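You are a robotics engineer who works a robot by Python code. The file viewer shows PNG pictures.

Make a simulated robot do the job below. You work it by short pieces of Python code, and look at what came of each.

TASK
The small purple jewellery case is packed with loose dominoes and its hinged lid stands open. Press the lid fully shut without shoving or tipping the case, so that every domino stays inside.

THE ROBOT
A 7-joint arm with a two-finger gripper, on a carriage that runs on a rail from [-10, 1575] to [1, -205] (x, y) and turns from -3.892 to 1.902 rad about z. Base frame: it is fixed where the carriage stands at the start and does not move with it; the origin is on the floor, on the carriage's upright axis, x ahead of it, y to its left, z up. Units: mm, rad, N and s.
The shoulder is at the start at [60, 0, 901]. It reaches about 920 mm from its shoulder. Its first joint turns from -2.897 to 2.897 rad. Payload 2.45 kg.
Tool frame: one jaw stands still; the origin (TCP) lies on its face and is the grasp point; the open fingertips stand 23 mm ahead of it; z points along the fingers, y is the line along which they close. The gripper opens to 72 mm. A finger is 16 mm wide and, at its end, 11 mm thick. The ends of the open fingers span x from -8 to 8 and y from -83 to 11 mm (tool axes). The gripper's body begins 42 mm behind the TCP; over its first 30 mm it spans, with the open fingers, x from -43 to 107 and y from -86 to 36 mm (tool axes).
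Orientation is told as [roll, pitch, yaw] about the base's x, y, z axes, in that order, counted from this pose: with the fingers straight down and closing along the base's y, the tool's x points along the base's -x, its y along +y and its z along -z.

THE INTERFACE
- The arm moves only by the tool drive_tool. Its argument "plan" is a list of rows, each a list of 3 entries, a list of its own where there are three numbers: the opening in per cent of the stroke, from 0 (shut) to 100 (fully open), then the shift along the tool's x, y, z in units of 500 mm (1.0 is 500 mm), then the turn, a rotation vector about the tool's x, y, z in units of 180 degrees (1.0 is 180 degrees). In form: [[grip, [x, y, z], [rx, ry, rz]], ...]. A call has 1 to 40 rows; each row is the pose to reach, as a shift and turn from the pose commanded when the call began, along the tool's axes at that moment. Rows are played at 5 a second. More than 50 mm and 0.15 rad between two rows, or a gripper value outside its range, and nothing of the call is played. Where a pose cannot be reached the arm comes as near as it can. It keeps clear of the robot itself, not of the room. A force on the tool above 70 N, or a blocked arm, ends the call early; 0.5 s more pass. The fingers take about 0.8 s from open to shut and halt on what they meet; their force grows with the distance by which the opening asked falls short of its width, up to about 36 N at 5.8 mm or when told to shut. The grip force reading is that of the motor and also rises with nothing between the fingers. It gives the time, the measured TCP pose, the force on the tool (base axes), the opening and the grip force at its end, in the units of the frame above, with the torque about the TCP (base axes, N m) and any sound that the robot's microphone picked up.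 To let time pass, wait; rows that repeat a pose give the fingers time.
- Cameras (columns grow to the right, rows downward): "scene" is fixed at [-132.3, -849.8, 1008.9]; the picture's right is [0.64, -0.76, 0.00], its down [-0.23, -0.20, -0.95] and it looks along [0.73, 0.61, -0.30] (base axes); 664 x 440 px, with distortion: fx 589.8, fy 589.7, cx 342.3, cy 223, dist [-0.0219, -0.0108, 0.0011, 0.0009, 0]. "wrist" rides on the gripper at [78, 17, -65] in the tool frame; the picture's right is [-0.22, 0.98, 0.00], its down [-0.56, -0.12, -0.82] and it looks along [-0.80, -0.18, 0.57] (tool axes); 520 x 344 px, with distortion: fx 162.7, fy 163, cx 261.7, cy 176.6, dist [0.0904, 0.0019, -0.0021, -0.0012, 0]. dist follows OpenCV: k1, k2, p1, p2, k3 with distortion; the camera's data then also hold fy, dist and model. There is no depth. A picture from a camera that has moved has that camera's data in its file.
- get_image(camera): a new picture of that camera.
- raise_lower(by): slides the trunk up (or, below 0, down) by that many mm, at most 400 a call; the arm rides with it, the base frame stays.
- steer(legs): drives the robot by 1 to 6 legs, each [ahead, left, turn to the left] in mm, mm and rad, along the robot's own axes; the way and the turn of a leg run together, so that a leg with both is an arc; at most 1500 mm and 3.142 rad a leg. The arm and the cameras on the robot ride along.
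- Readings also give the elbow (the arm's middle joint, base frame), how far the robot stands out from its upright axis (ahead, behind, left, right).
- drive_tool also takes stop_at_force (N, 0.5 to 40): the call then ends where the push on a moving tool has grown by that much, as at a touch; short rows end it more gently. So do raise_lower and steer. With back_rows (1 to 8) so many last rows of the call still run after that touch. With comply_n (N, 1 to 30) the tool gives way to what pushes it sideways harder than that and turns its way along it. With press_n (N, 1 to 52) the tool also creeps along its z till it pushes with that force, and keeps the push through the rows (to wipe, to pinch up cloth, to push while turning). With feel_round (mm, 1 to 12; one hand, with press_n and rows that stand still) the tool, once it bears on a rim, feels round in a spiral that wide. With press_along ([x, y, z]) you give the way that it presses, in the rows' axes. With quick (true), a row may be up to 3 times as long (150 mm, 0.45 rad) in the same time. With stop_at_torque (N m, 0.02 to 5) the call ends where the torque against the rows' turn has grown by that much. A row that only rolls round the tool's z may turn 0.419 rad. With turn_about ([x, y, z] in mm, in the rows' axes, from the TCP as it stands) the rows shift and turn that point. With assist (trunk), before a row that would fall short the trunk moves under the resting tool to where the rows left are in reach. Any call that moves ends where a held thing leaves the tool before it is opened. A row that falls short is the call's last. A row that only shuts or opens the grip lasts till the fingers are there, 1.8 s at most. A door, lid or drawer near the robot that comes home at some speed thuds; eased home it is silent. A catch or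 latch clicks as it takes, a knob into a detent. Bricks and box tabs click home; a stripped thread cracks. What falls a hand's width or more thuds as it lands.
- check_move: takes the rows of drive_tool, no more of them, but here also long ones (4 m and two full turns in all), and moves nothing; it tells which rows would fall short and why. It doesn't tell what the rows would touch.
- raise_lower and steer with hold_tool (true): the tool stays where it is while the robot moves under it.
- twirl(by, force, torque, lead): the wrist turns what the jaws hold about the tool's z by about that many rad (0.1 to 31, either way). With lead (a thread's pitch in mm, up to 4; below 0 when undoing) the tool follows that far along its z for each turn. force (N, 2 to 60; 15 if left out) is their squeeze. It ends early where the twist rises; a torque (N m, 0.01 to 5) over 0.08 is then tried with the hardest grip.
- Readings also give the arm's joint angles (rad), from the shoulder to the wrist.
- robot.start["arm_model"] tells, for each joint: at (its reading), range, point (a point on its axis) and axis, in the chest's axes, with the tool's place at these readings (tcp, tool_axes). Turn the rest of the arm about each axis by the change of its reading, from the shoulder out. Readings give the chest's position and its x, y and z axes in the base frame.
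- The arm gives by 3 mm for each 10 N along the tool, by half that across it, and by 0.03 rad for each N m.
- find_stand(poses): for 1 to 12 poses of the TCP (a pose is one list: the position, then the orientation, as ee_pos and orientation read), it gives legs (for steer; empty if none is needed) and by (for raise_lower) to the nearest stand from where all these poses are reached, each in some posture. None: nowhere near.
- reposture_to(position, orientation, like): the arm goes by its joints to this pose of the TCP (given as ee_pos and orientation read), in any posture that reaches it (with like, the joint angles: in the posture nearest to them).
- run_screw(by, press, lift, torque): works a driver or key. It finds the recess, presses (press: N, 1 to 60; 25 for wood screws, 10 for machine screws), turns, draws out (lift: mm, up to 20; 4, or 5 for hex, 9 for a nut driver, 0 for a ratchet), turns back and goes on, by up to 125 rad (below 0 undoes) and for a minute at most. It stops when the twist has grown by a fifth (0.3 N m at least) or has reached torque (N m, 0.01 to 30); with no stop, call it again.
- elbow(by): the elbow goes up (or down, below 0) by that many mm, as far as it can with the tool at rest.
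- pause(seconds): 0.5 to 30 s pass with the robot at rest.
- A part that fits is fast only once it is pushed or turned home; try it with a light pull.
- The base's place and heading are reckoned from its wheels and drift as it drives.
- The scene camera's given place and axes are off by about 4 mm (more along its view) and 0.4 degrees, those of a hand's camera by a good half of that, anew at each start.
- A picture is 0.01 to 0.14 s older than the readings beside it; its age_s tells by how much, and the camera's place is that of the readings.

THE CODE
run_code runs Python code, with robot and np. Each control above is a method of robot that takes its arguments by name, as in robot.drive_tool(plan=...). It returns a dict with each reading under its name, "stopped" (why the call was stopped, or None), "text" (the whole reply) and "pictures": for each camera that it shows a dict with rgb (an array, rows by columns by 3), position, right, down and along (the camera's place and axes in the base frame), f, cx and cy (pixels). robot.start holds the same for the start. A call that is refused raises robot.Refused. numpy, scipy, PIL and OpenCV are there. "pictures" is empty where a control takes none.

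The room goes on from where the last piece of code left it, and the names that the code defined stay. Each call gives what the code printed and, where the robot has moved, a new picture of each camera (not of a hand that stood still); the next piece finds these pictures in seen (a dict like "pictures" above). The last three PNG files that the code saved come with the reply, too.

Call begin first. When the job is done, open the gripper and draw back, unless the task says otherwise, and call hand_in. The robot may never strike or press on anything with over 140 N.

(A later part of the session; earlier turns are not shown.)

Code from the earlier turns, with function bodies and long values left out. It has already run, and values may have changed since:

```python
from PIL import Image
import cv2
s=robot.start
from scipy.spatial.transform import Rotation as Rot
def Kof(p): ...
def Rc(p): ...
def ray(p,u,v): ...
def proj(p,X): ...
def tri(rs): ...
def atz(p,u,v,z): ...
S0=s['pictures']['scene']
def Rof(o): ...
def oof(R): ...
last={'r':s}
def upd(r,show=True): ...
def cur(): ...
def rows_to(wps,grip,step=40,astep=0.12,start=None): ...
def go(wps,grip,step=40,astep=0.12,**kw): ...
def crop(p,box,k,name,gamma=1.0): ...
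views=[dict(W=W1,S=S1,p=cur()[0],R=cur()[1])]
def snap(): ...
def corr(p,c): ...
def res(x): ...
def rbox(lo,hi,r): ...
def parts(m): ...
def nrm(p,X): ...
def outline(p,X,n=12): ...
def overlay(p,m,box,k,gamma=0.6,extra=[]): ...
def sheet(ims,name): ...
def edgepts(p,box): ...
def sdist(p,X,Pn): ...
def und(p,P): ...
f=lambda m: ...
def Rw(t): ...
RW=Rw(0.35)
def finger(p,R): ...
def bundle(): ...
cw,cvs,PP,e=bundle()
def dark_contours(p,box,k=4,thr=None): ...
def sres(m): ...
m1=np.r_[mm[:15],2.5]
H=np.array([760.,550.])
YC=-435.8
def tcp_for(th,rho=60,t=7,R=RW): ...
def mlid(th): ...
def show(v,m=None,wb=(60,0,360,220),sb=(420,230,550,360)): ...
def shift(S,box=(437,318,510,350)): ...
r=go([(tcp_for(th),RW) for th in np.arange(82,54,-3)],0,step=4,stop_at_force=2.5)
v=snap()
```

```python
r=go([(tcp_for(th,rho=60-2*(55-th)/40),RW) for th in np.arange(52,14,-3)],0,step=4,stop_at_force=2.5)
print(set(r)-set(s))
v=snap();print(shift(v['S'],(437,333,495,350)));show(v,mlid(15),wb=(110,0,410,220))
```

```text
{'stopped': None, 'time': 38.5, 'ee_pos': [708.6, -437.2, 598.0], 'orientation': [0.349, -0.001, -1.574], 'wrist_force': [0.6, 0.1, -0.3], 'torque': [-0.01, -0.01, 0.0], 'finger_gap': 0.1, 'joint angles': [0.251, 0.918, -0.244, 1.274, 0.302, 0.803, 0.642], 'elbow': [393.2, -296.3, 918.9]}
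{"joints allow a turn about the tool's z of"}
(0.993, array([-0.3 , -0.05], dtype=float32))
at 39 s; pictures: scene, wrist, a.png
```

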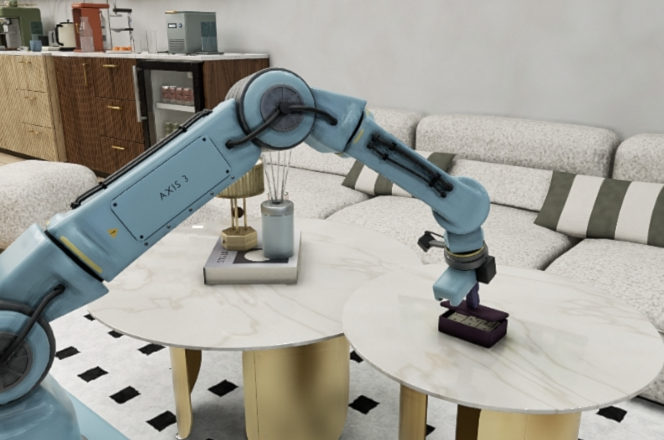

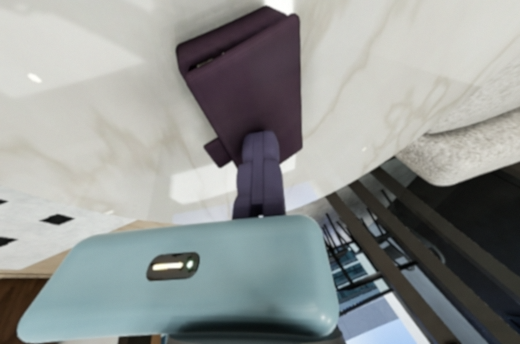

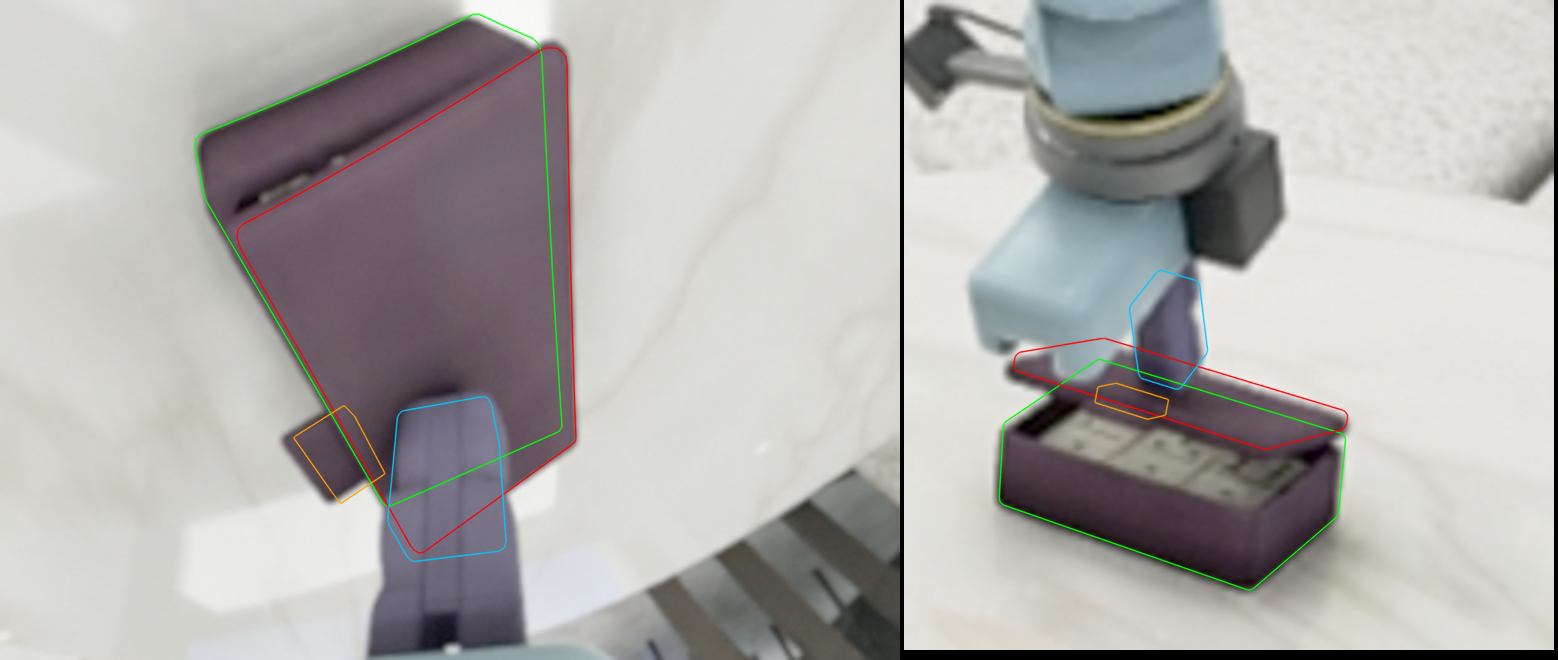

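```python
r=go([([706,YC,588],RW),([705,YC,582],RW),([705,YC,574],RW)],0,step=0.8,stop_at_force=4)
print(r['text'])
r=upd(robot.pause(seconds=0.6))
v=snap();print(shift(v['S'],(437,333,495,350)));show(v,mlid(0),wb=(110,0,410,220))
```

```text
{'stopped': "stopped in row 22: the force on the tool changed by as much as was asked; the commanded pose now lies on the row's line, as far along as the tool got", 'time': 43.5, 'ee_pos': [704.7, -432.3, 585.0], 'orientation': [0.351, 0.0, -1.575], 'wrist_force': [0.4, -0.5, 0.8], 'torque': [0.01, -0.01, -0.01], 'finger_gap': 0.1, 'joint angles': [0.255, 0.925, -0.232, 1.304, 0.323, 0.761, 0.639], 'elbow': [394.1, -297.0, 915.5]}
time: 43.5
ee_pos: [704.7, -432.3, 585.0]
orientation: [0.351, 0.0, -1.575]
wrist_force: [0.4, -0.5, 0.8]
torque: [0.01, -0.01, -0.01]
finger_gap: 0.1
finger_force: 25.7
joint angles: [0.255, 0.925, -0.232, 1.304, 0.323, 0.761, 0.639]
elbow: [394.1, -297.0, 915.5]
joints allow a turn about the tool's z of: [2.967, -4.538]
trunk travel left (down, up): [-185.0, 405.0]
robot x, y, heading: [0.7, -199.8, 0.0]
stands out: [722.0, 228.0, 1987.0, 296.0]
chest position: [1.7, -200.8, 702.2]
chest axes: [[1.0, 0.0, 0.0001], [0.0, 1.0, 0.0], [-0.0001, 0.0, 1.0]]
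heard: thud
stopped in row 22: the force on the tool changed by as much as was asked; the commanded pose now lies on the row's line, as far along as the tool got
{'stopped': None, 'time': 44.1, 'ee_pos': [704.7, -432.3, 585.0], 'orientation': [0.351, 0.0, -1.575], 'wrist_force': [0.8, -0.2, 2.3], 'torque': [-0.01, 0.01, 0.0], 'finger_gap': 0.1, 'joint angles': [0.255, 0.925, -0.232, 1.302, 0.321, 0.761, 0.639], 'elbow': [394.1, -297.0, 915.5]}
(0.985, array([-0.41,  0.1 ], dtype=float32))
at 44 s; pictures: scene, wrist, a.png
```

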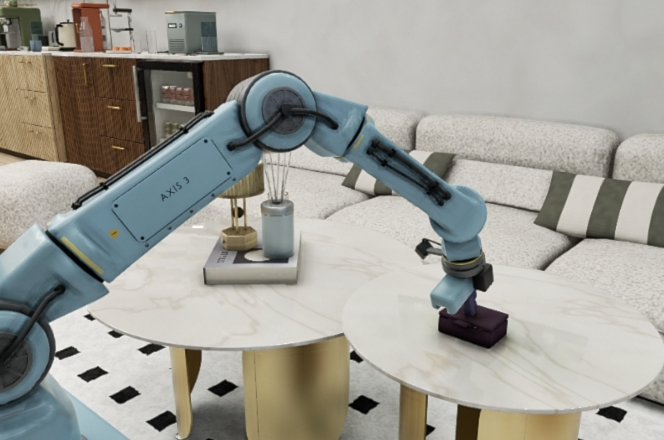

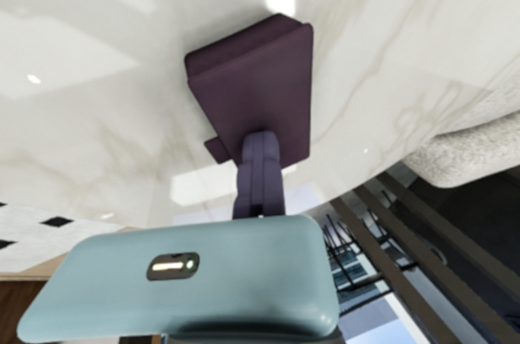

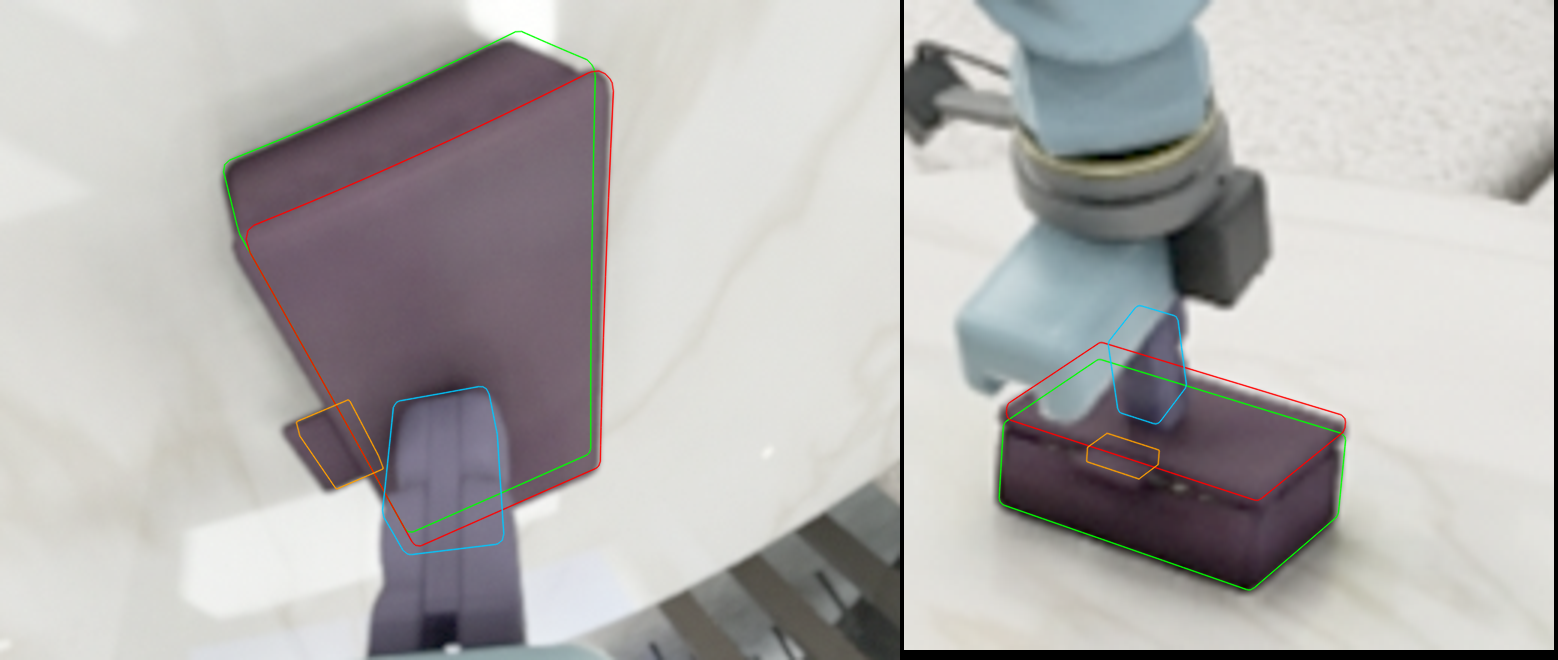

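```python
crop(v['S'],(430,295,520,355),12,'b.png',0.55)
def rel(d,n=1,grip=0,hold=0,**kw):
    dt=RW.T@np.array(d,float)/500
    plan=[[grip,list(map(float,dt*(i+1)/n)),[0,0,0]] for i in range(n)]
    plan+= [plan[-1]]*hold
    r=robot.drive_tool(plan=plan,**kw);last['r']=r
    print(r['stopped'],r['ee_pos'],r['wrist_force'],r['joint angles'][1:4],[l for l in r['text'].split('\n') if 'heard' in l or 'mean' in l]);return r
for i in range(6):
    r=rel([0,0,-0.8],2,hold=3)
    if r['wrist_force'][2]>14: break
v=snap();print(shift(v['S'],(437,333,495,350)));show(v,mlid(0),wb=(110,0,410,220))
crop(v['S'],(430,295,520,355),12,'c.png',0.55)
```

```text
None [704.7, -432.3, 584.9] [0.6, -0.8, 1.8] [0.925, -0.232, 1.304] ['mean force: [0.43, 0.18, 2.26]']
None [704.6, -432.3, 584.6] [-0.2, 0.1, 4.4] [0.925, -0.232, 1.304] ['mean force: [0.74, 0.52, 4.26]']
None [705.3, -434.5, 583.9] [-0.7, -0.2, 5.9] [0.927, -0.234, 1.304] ['mean force: [-2.01, -0.56, 6.4]']
None [705.3, -434.5, 583.9] [-1.1, -1.4, 6.1] [0.927, -0.234, 1.302] ['mean force: [-1.17, -0.43, 5.92]']
None [705.3, -434.5, 583.7] [0.1, 1.1, 8.0] [0.925, -0.23, 1.306] ['mean force: [-0.21, 0.41, 7.79]']
None [705.3, -434.6, 583.5] [0.4, 0.4, 9.5] [0.927, -0.229, 1.302] ['mean force: [0.21, 0.07, 9.7]']
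(0.986, array([-0.43,  0.1 ], dtype=float32))
at 51 s; pictures: scene, wrist, b.png, a.png, c.png
```

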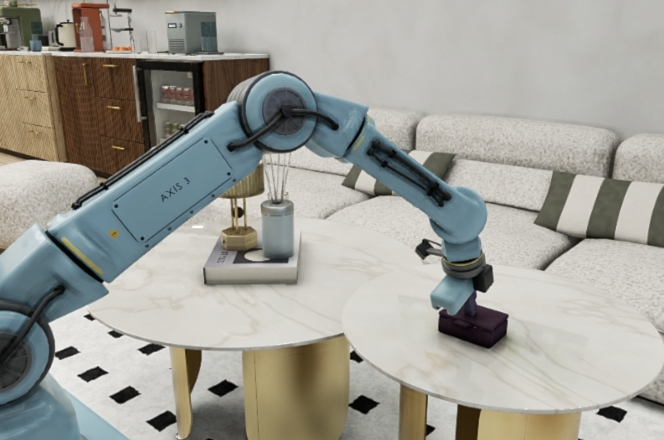

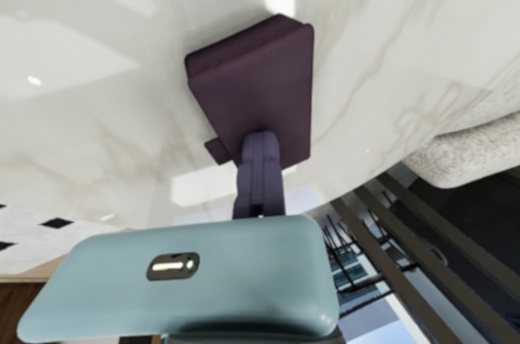

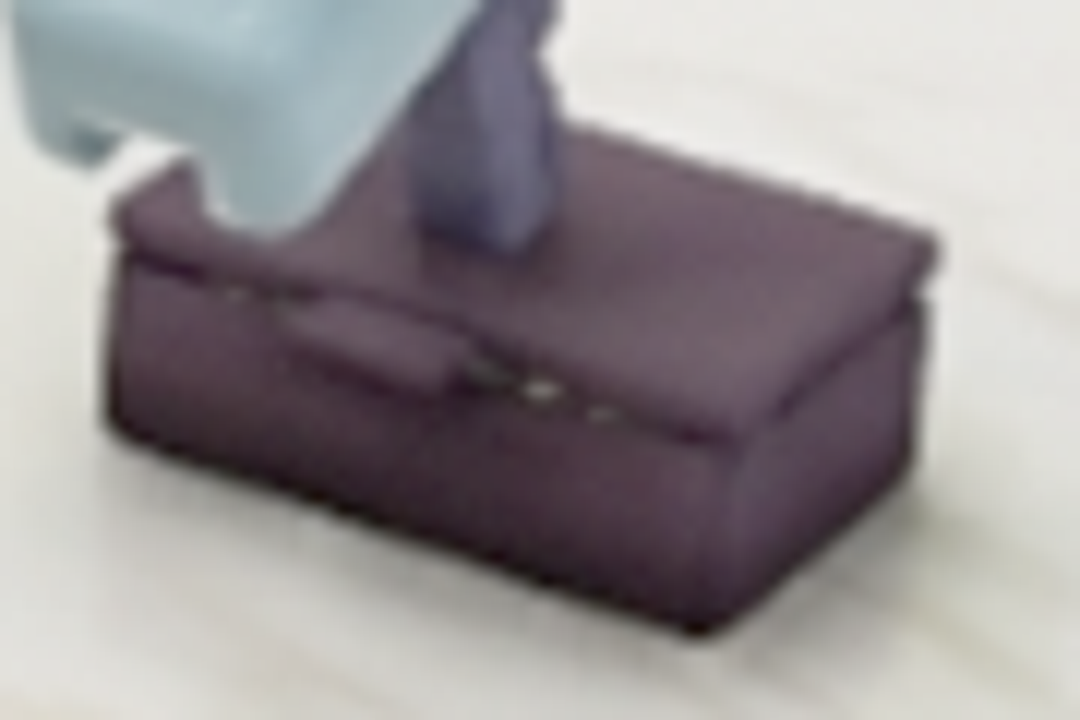

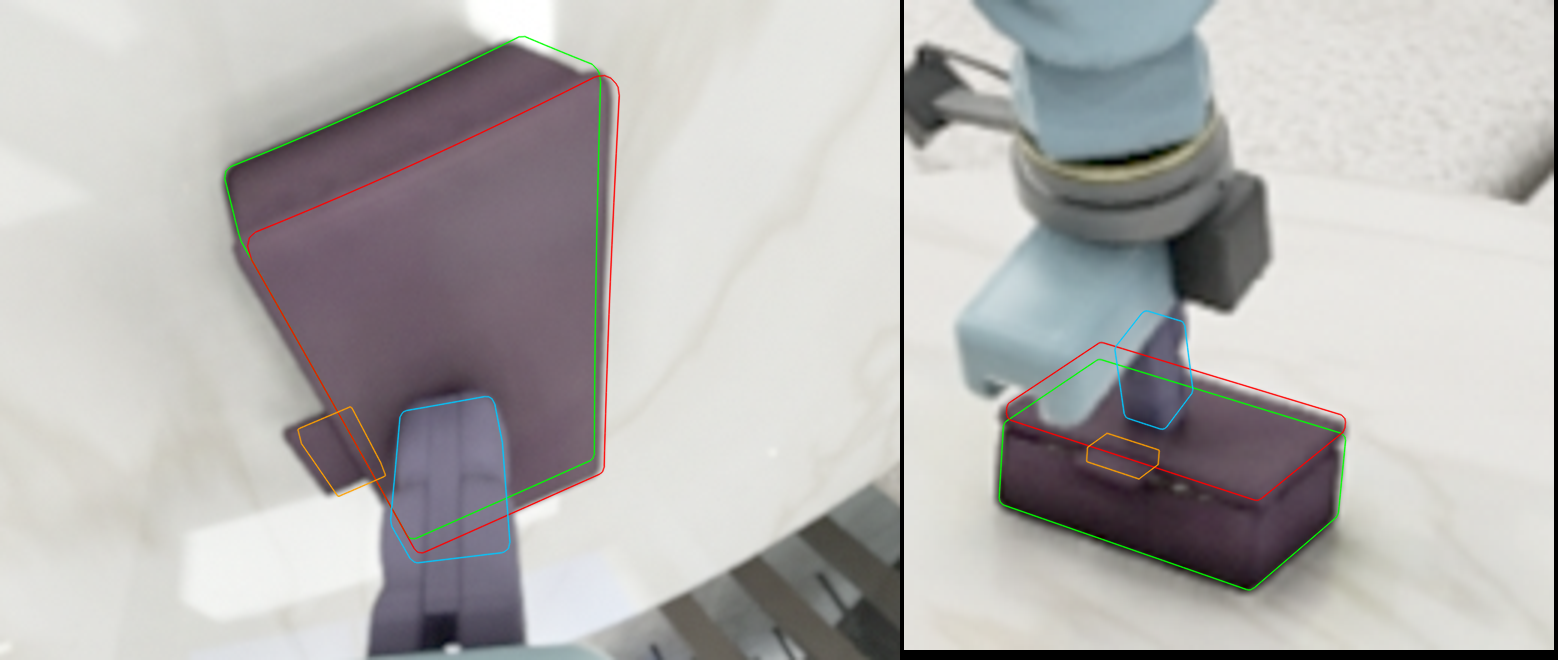

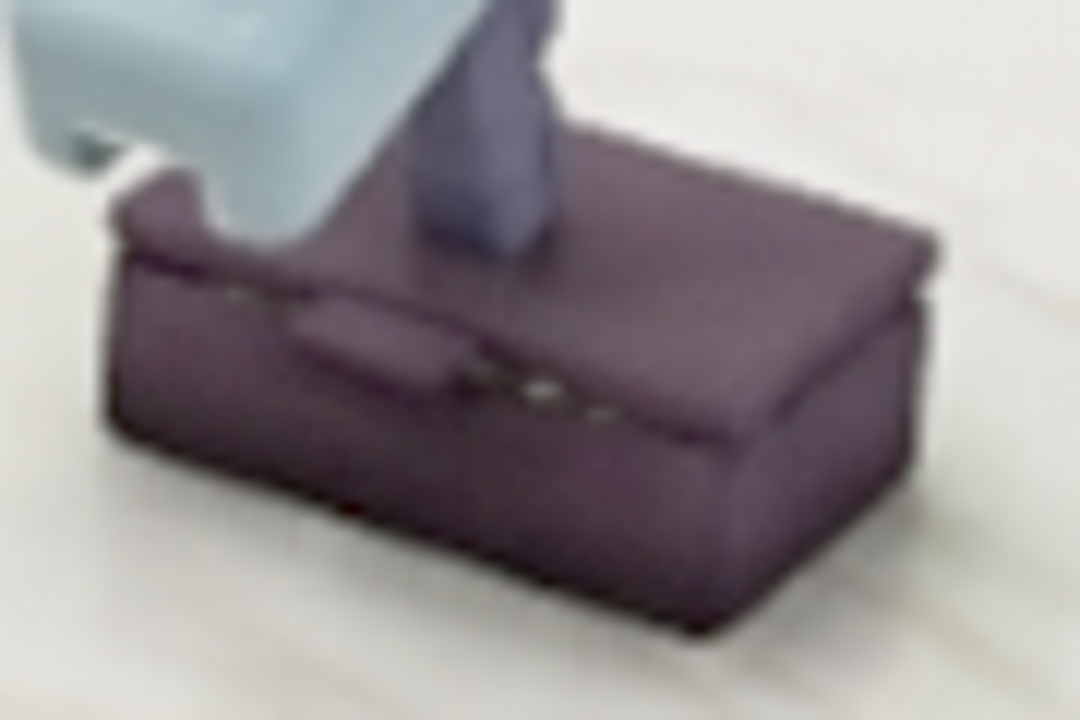

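```python
for i in range(5):
    r=rel([0,0,-0.9],2,hold=3)
    if r['mean force'][2]>15.5: break
vp=snap();crop(vp['S'],(430,295,520,355),12,'b.png',0.55)
r=rel([0,0,12],12,hold=1)
r=rel([0,0,40],8)
v=snap();print(shift(v['S'],(437,333,495,350)))
crop(v['S'],(430,295,520,355),12,'c.png',0.55)
```

```text
None [705.3, -434.7, 583.5] [0.5, -0.3, 9.6] [0.927, -0.229, 1.302] ['mean force: [-0.29, 0.36, 9.51]']
None [704.3, -434.0, 583.7] [1.4, -0.6, 10.4] [0.925, -0.227, 1.307] ['mean force: [1.44, -0.98, 11.43]']
None [704.4, -434.0, 583.5] [-0.9, 1.0, 12.6] [0.927, -0.227, 1.304] ['mean force: [-0.68, 0.03, 12.88]']
None [704.4, -434.0, 583.3] [-1.0, 0.4, 15.2] [0.929, -0.227, 1.304] ['mean force: [-0.74, 0.58, 14.66]']
None [704.4, -434.1, 583.3] [-0.9, 0.7, 15.0] [0.929, -0.227, 1.304] ['mean force: [-0.67, 0.71, 14.9]']
None [705.1, -434.3, 585.1] [-0.4, -0.8, -0.8] [0.923, -0.232, 1.3] []
None [704.8, -433.2, 627.3] [-0.5, 0.5, 1.0] [0.874, -0.26, 1.271] []
(0.99, array([-0.33,  0.11], dtype=float32))
at 61 s; pictures: scene, wrist, b.png, c.png
```

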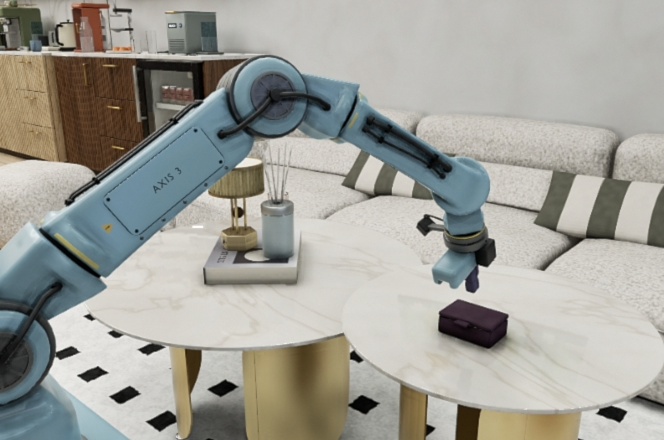

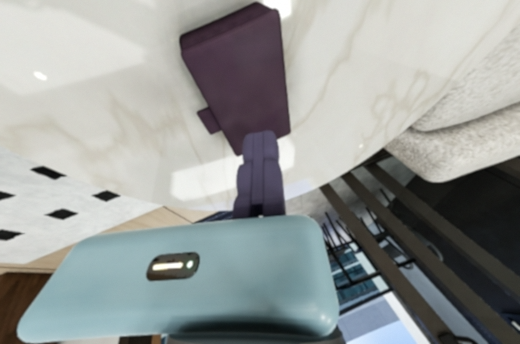

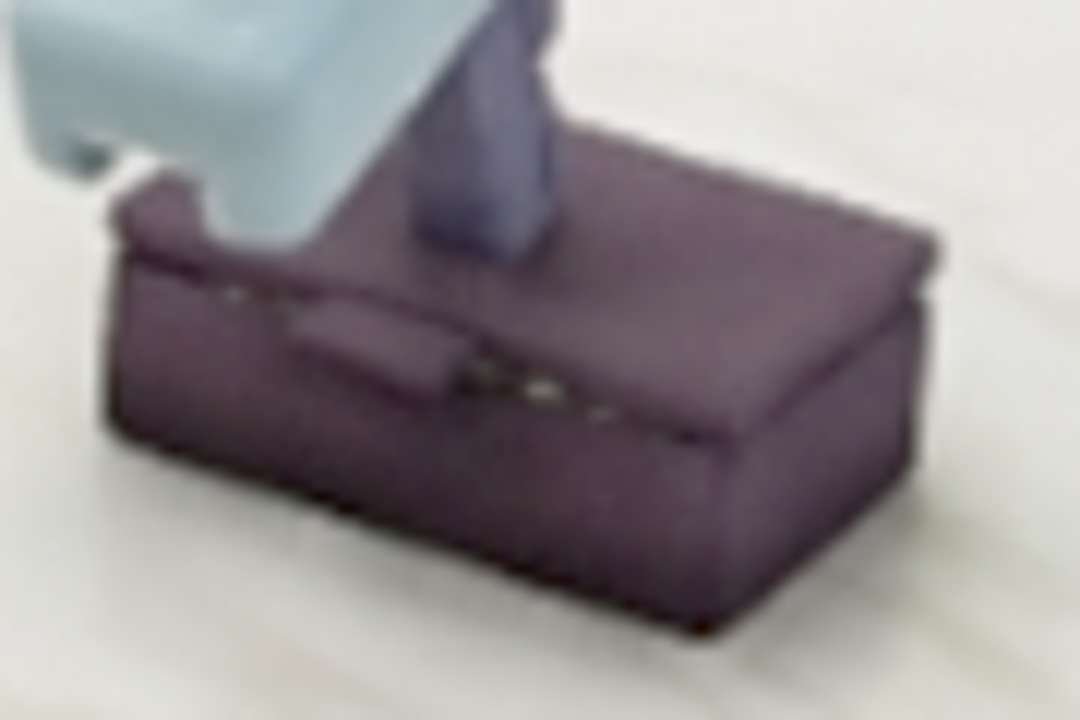

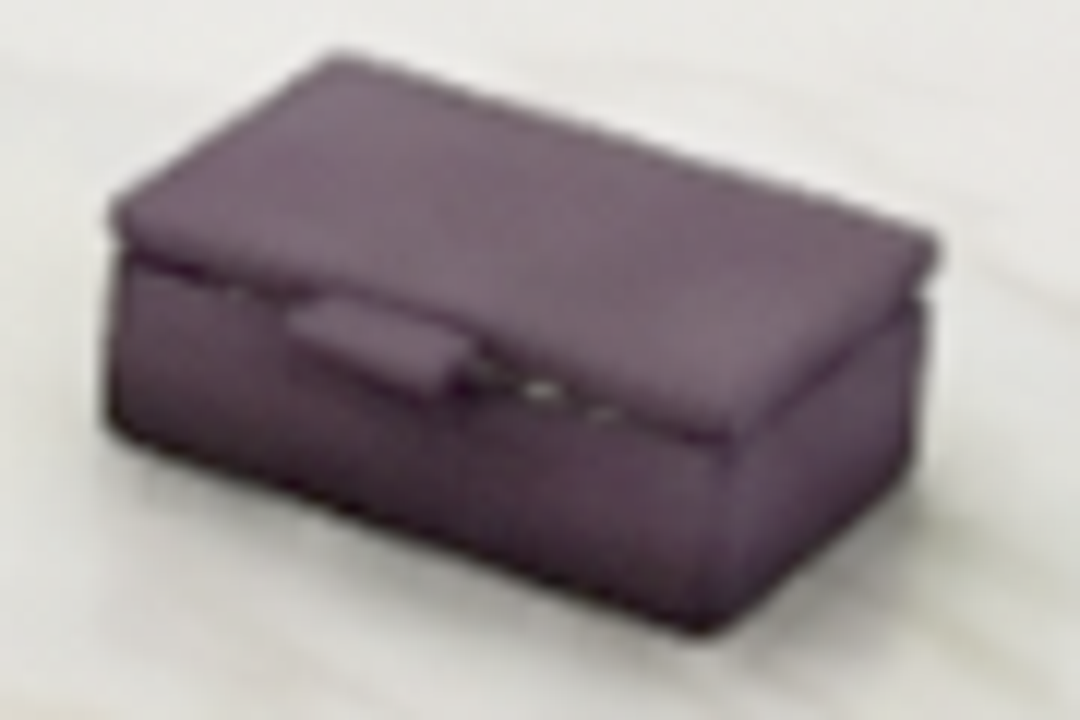

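```python
RS=Rot.from_rotvec([-np.radians(40),0,0]).as_matrix()@Rw(0.1)
print(RS)
body=np.array([[x,y,z] for x in(-43,107) for y in(-86,36) for z in(-42,-72)])
pS=np.array([722,-345,592.]);print((body@RS.T+pS).min(0),(body@RS.T+pS).max(0),RS@[78,17,-65]+pS,finger(pS,RS).min(0))
wp=[([710,-420,660],RW),([722,-345,650],RS),(pS,RS)]
t=robot.check_move(plan=rows_to(wp,0,12,0.08))['text'];print(t)
if 'every row' in t:
    r=go(wp[:2],0,12,0.08)
    r=go(wp[2:],0,5,0.08,stop_at_force=3)
    v=snap();show(v,mlid(0),wb=(130,20,400,220))
    crop(v['W'],(190,60,340,170),8,'b.png',0.5)
```

```text
[[-0.    1.    0.1 ]
 [ 0.77  0.06 -0.64]
 [-0.64  0.08 -0.76]]
[ 629.24 -356.6   548.66] [ 753.63 -214.67  677.27] [ 732.43 -242.59  592.71] [ 710.26 -365.57  569.49]
every row is in reach
{'stopped': None, 'time': 64.2, 'ee_pos': [720.6, -346.4, 650.7], 'orientation': [0.104, -0.696, -1.567], 'wrist_force': [-0.1, 0.0, -0.6], 'torque': [0.01, 0.03, -0.02], 'finger_gap': 0.1, 'joint angles': [-0.346, 1.058, -0.846, 1.197, -0.229, 1.016, 1.15], 'elbow': [413.8, -103.1, 879.2]}
{'stopped': None, 'time': 66.9, 'ee_pos': [724.0, -344.8, 589.1], 'orientation': [0.097, -0.701, -1.57], 'wrist_force': [0.3, 0.9, -0.5], 'torque': [0.01, 0.0, 0.01], 'finger_gap': 0.1, 'joint angles': [-0.342, 1.148, -0.831, 1.208, -0.188, 0.939, 1.227], 'elbow': [430.4, -100.1, 842.1]}
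at 67 s; pictures: scene, wrist, a.png, b.png
```

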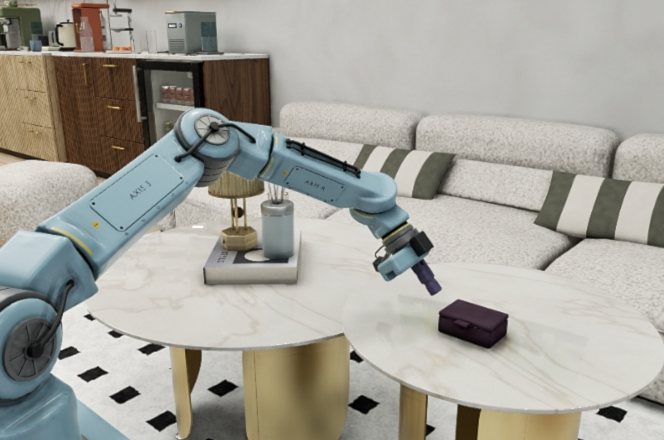

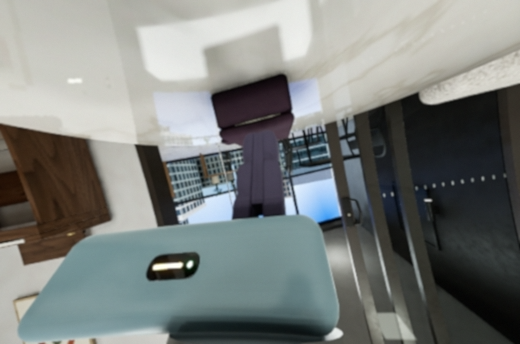

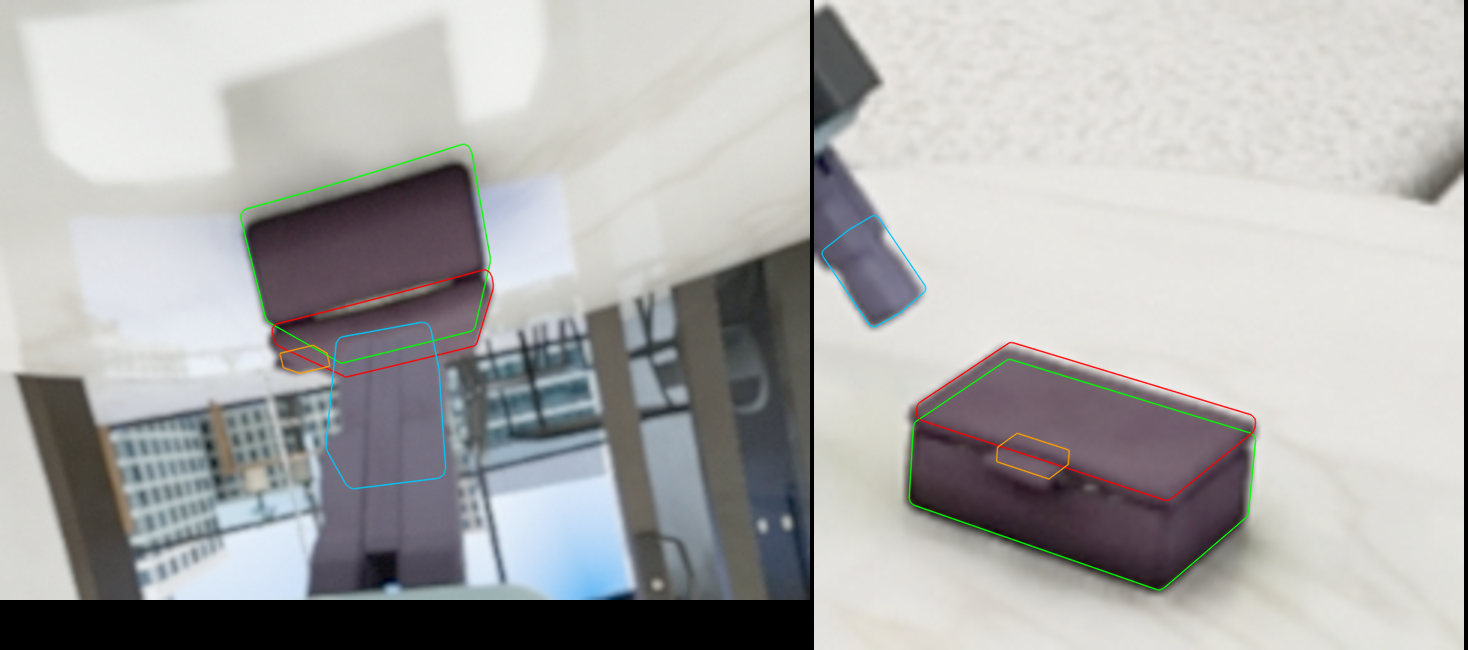

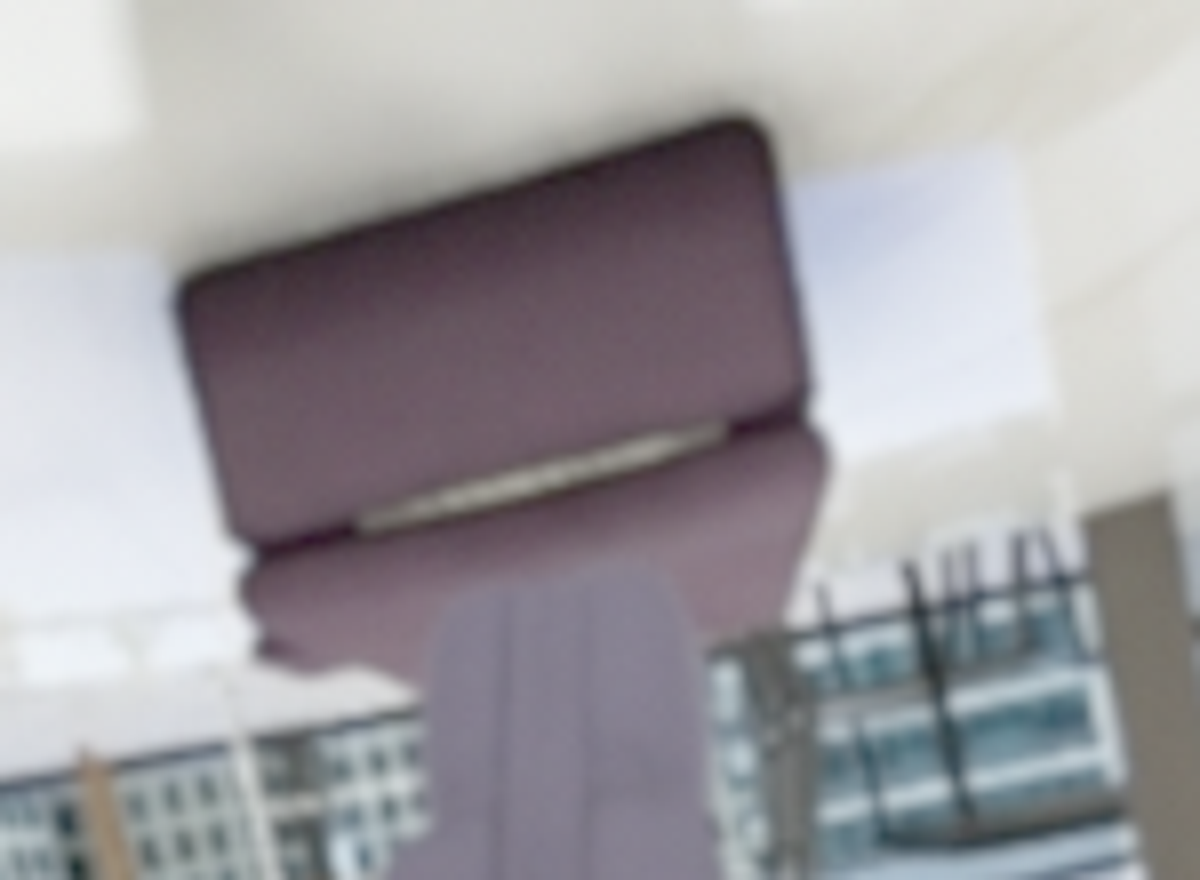

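```python
p=corr(v['W'],cw)
xs=np.arange(680,770,0.1);zs=np.arange(570,510,-0.1)
G=np.array([[x,-388,z] for z in zs for x in xs]);uv=proj(p,G).reshape(len(zs),len(xs),2).astype(np.float32)
rect=cv2.remap(p['rgb'],uv[...,0],uv[...,1],cv2.INTER_CUBIC)
Image.fromarray(((rect/255.)**0.5*255).astype(np.uint8)).save('a.png')
for x in range(706,746,4):
    j=int((x-680)*10);c=rect[:,j-15:j+15,1].mean(1);sel=(zs>546)&(zs<557)
    cc=c[sel];b=np.percentile(cc,20);pk=cc.max();w=((cc-b)>(pk-b)/2).sum()*0.1
    print(x,round(zs[sel][cc.argmax()],1),round(w,1),round(pk-b))
r=go([([715,-345,680],RS)],0,10,0.08)
r=go([([620,-380,740],Rw(0.25)),([540,-390,770],Rof([0,-0.2,0]))],0,20,0.1)
r=go([([540,-390,770],Rof([0,-0.2,0]))],100)
r=upd(robot.pause(seconds=3))
v=snap();print(shift(v['S'],(437,333,495,350)))
crop(v['S'],(430,295,520,355),12,'c.png',0.55)
```

```text
706 551.6 4.9 18
710 551.6 1.9 32
714 551.6 2.1 53
718 551.5 2.2 70
722 551.6 2.2 80
726 551.6 2.2 74
730 551.6 2.1 59
734 551.6 2.1 63
738 551.6 2.1 65
742 551.6 1.8 26
{'stopped': None, 'time': 69.3, 'ee_pos': [714.7, -345.1, 681.7], 'orientation': [0.097, -0.701, -1.57], 'wrist_force': [-0.5, 0.7, -0.2], 'torque': [0.01, -0.01, 0.02], 'finger_gap': 0.1, 'joint angles': [-0.361, 1.011, -0.867, 1.201, -0.258, 1.075, 1.112], 'elbow': [405.3, -101.1, 896.2]}
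{'stopped': None, 'time': 74.6, 'ee_pos': [539.5, -389.0, 770.8], 'orientation': [0.002, -0.198, 0.0], 'wrist_force': [-0.5, -0.4, 0.4], 'torque': [0.03, 0.0, -0.03], 'finger_gap': 0.1, 'joint angles': [0.332, 0.358, -0.094, 1.71, -0.136, 1.051, -0.78], 'elbow': [227.0, -263.1, 1071.3]}
{'stopped': None, 'time': 75.3, 'ee_pos': [540.7, -390.7, 769.1], 'orientation': [-0.002, -0.2, 0.002], 'wrist_force': [0.2, -0.4, -0.1], 'torque': [0.0, 0.0, 0.01], 'finger_gap': 70.9, 'joint angles': [0.332, 0.361, -0.094, 1.712, -0.133, 1.04, -0.778], 'elbow': [232.0, -260.2, 1067.2]}
{'stopped': None, 'time': 78.3, 'ee_pos': [540.7, -390.6, 769.2], 'orientation': [-0.002, -0.199, 0.002], 'wrist_force': [-0.3, 0.0, 0.2], 'torque': [-0.01, 0.01, 0.03], 'finger_gap': 72.0, 'joint angles': [0.332, 0.361, -0.094, 1.71, -0.134, 1.042, -0.778], 'elbow': [232.0, -260.2, 1067.2]}
(0.99, array([-0.28,  0.18], dtype=float32))
at 78 s; pictures: scene, wrist, a.png, c.png
```

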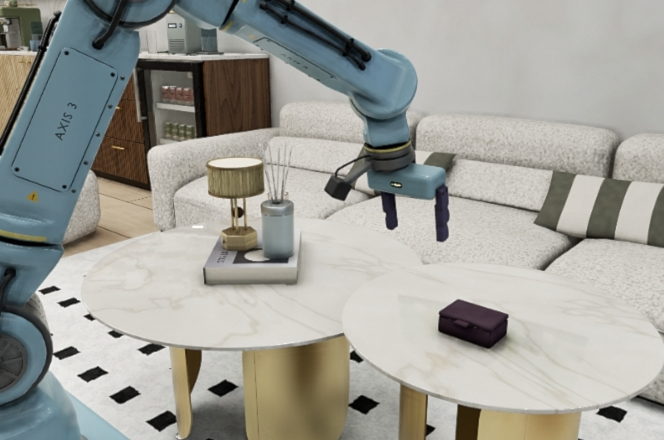

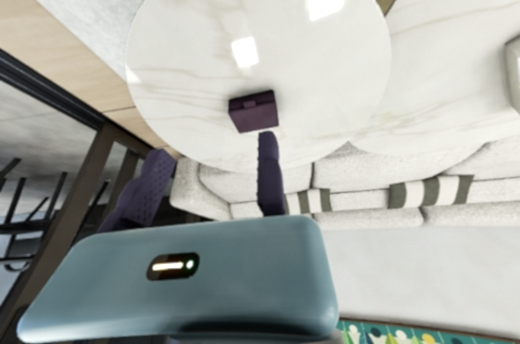

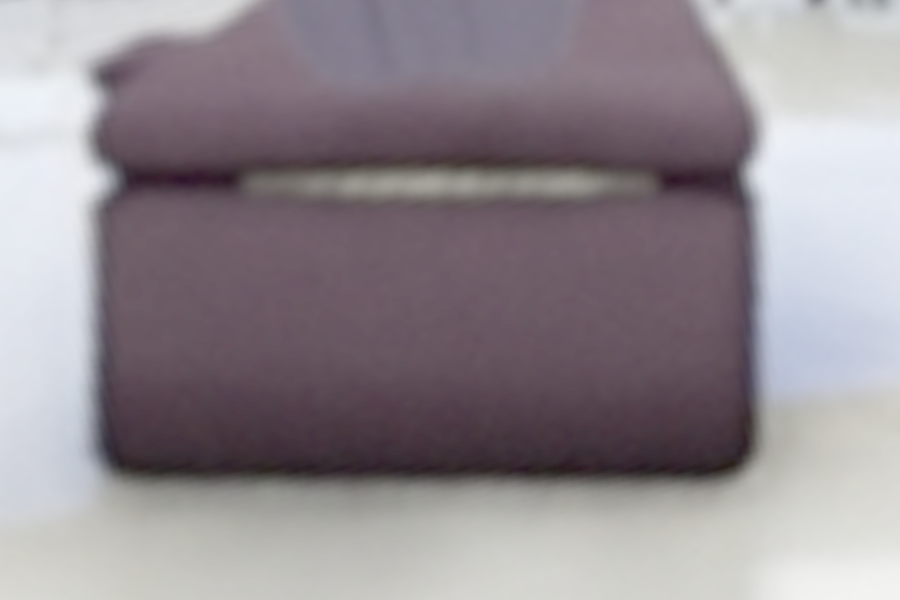

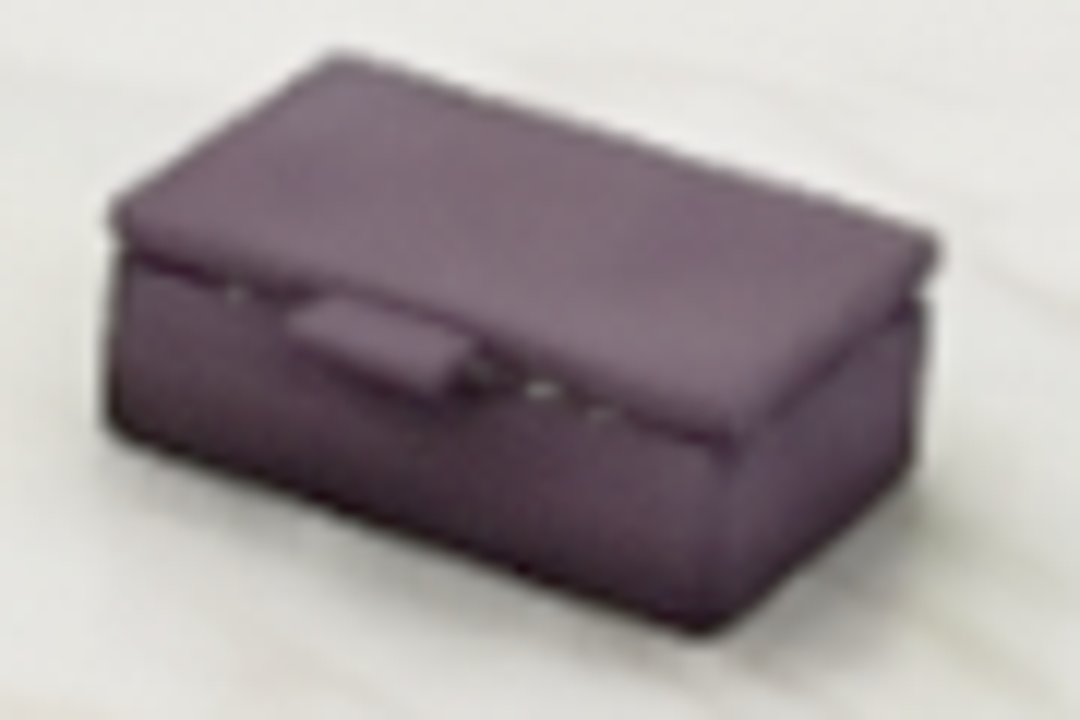

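Request:
hand_in()

```text
Handed in.
```

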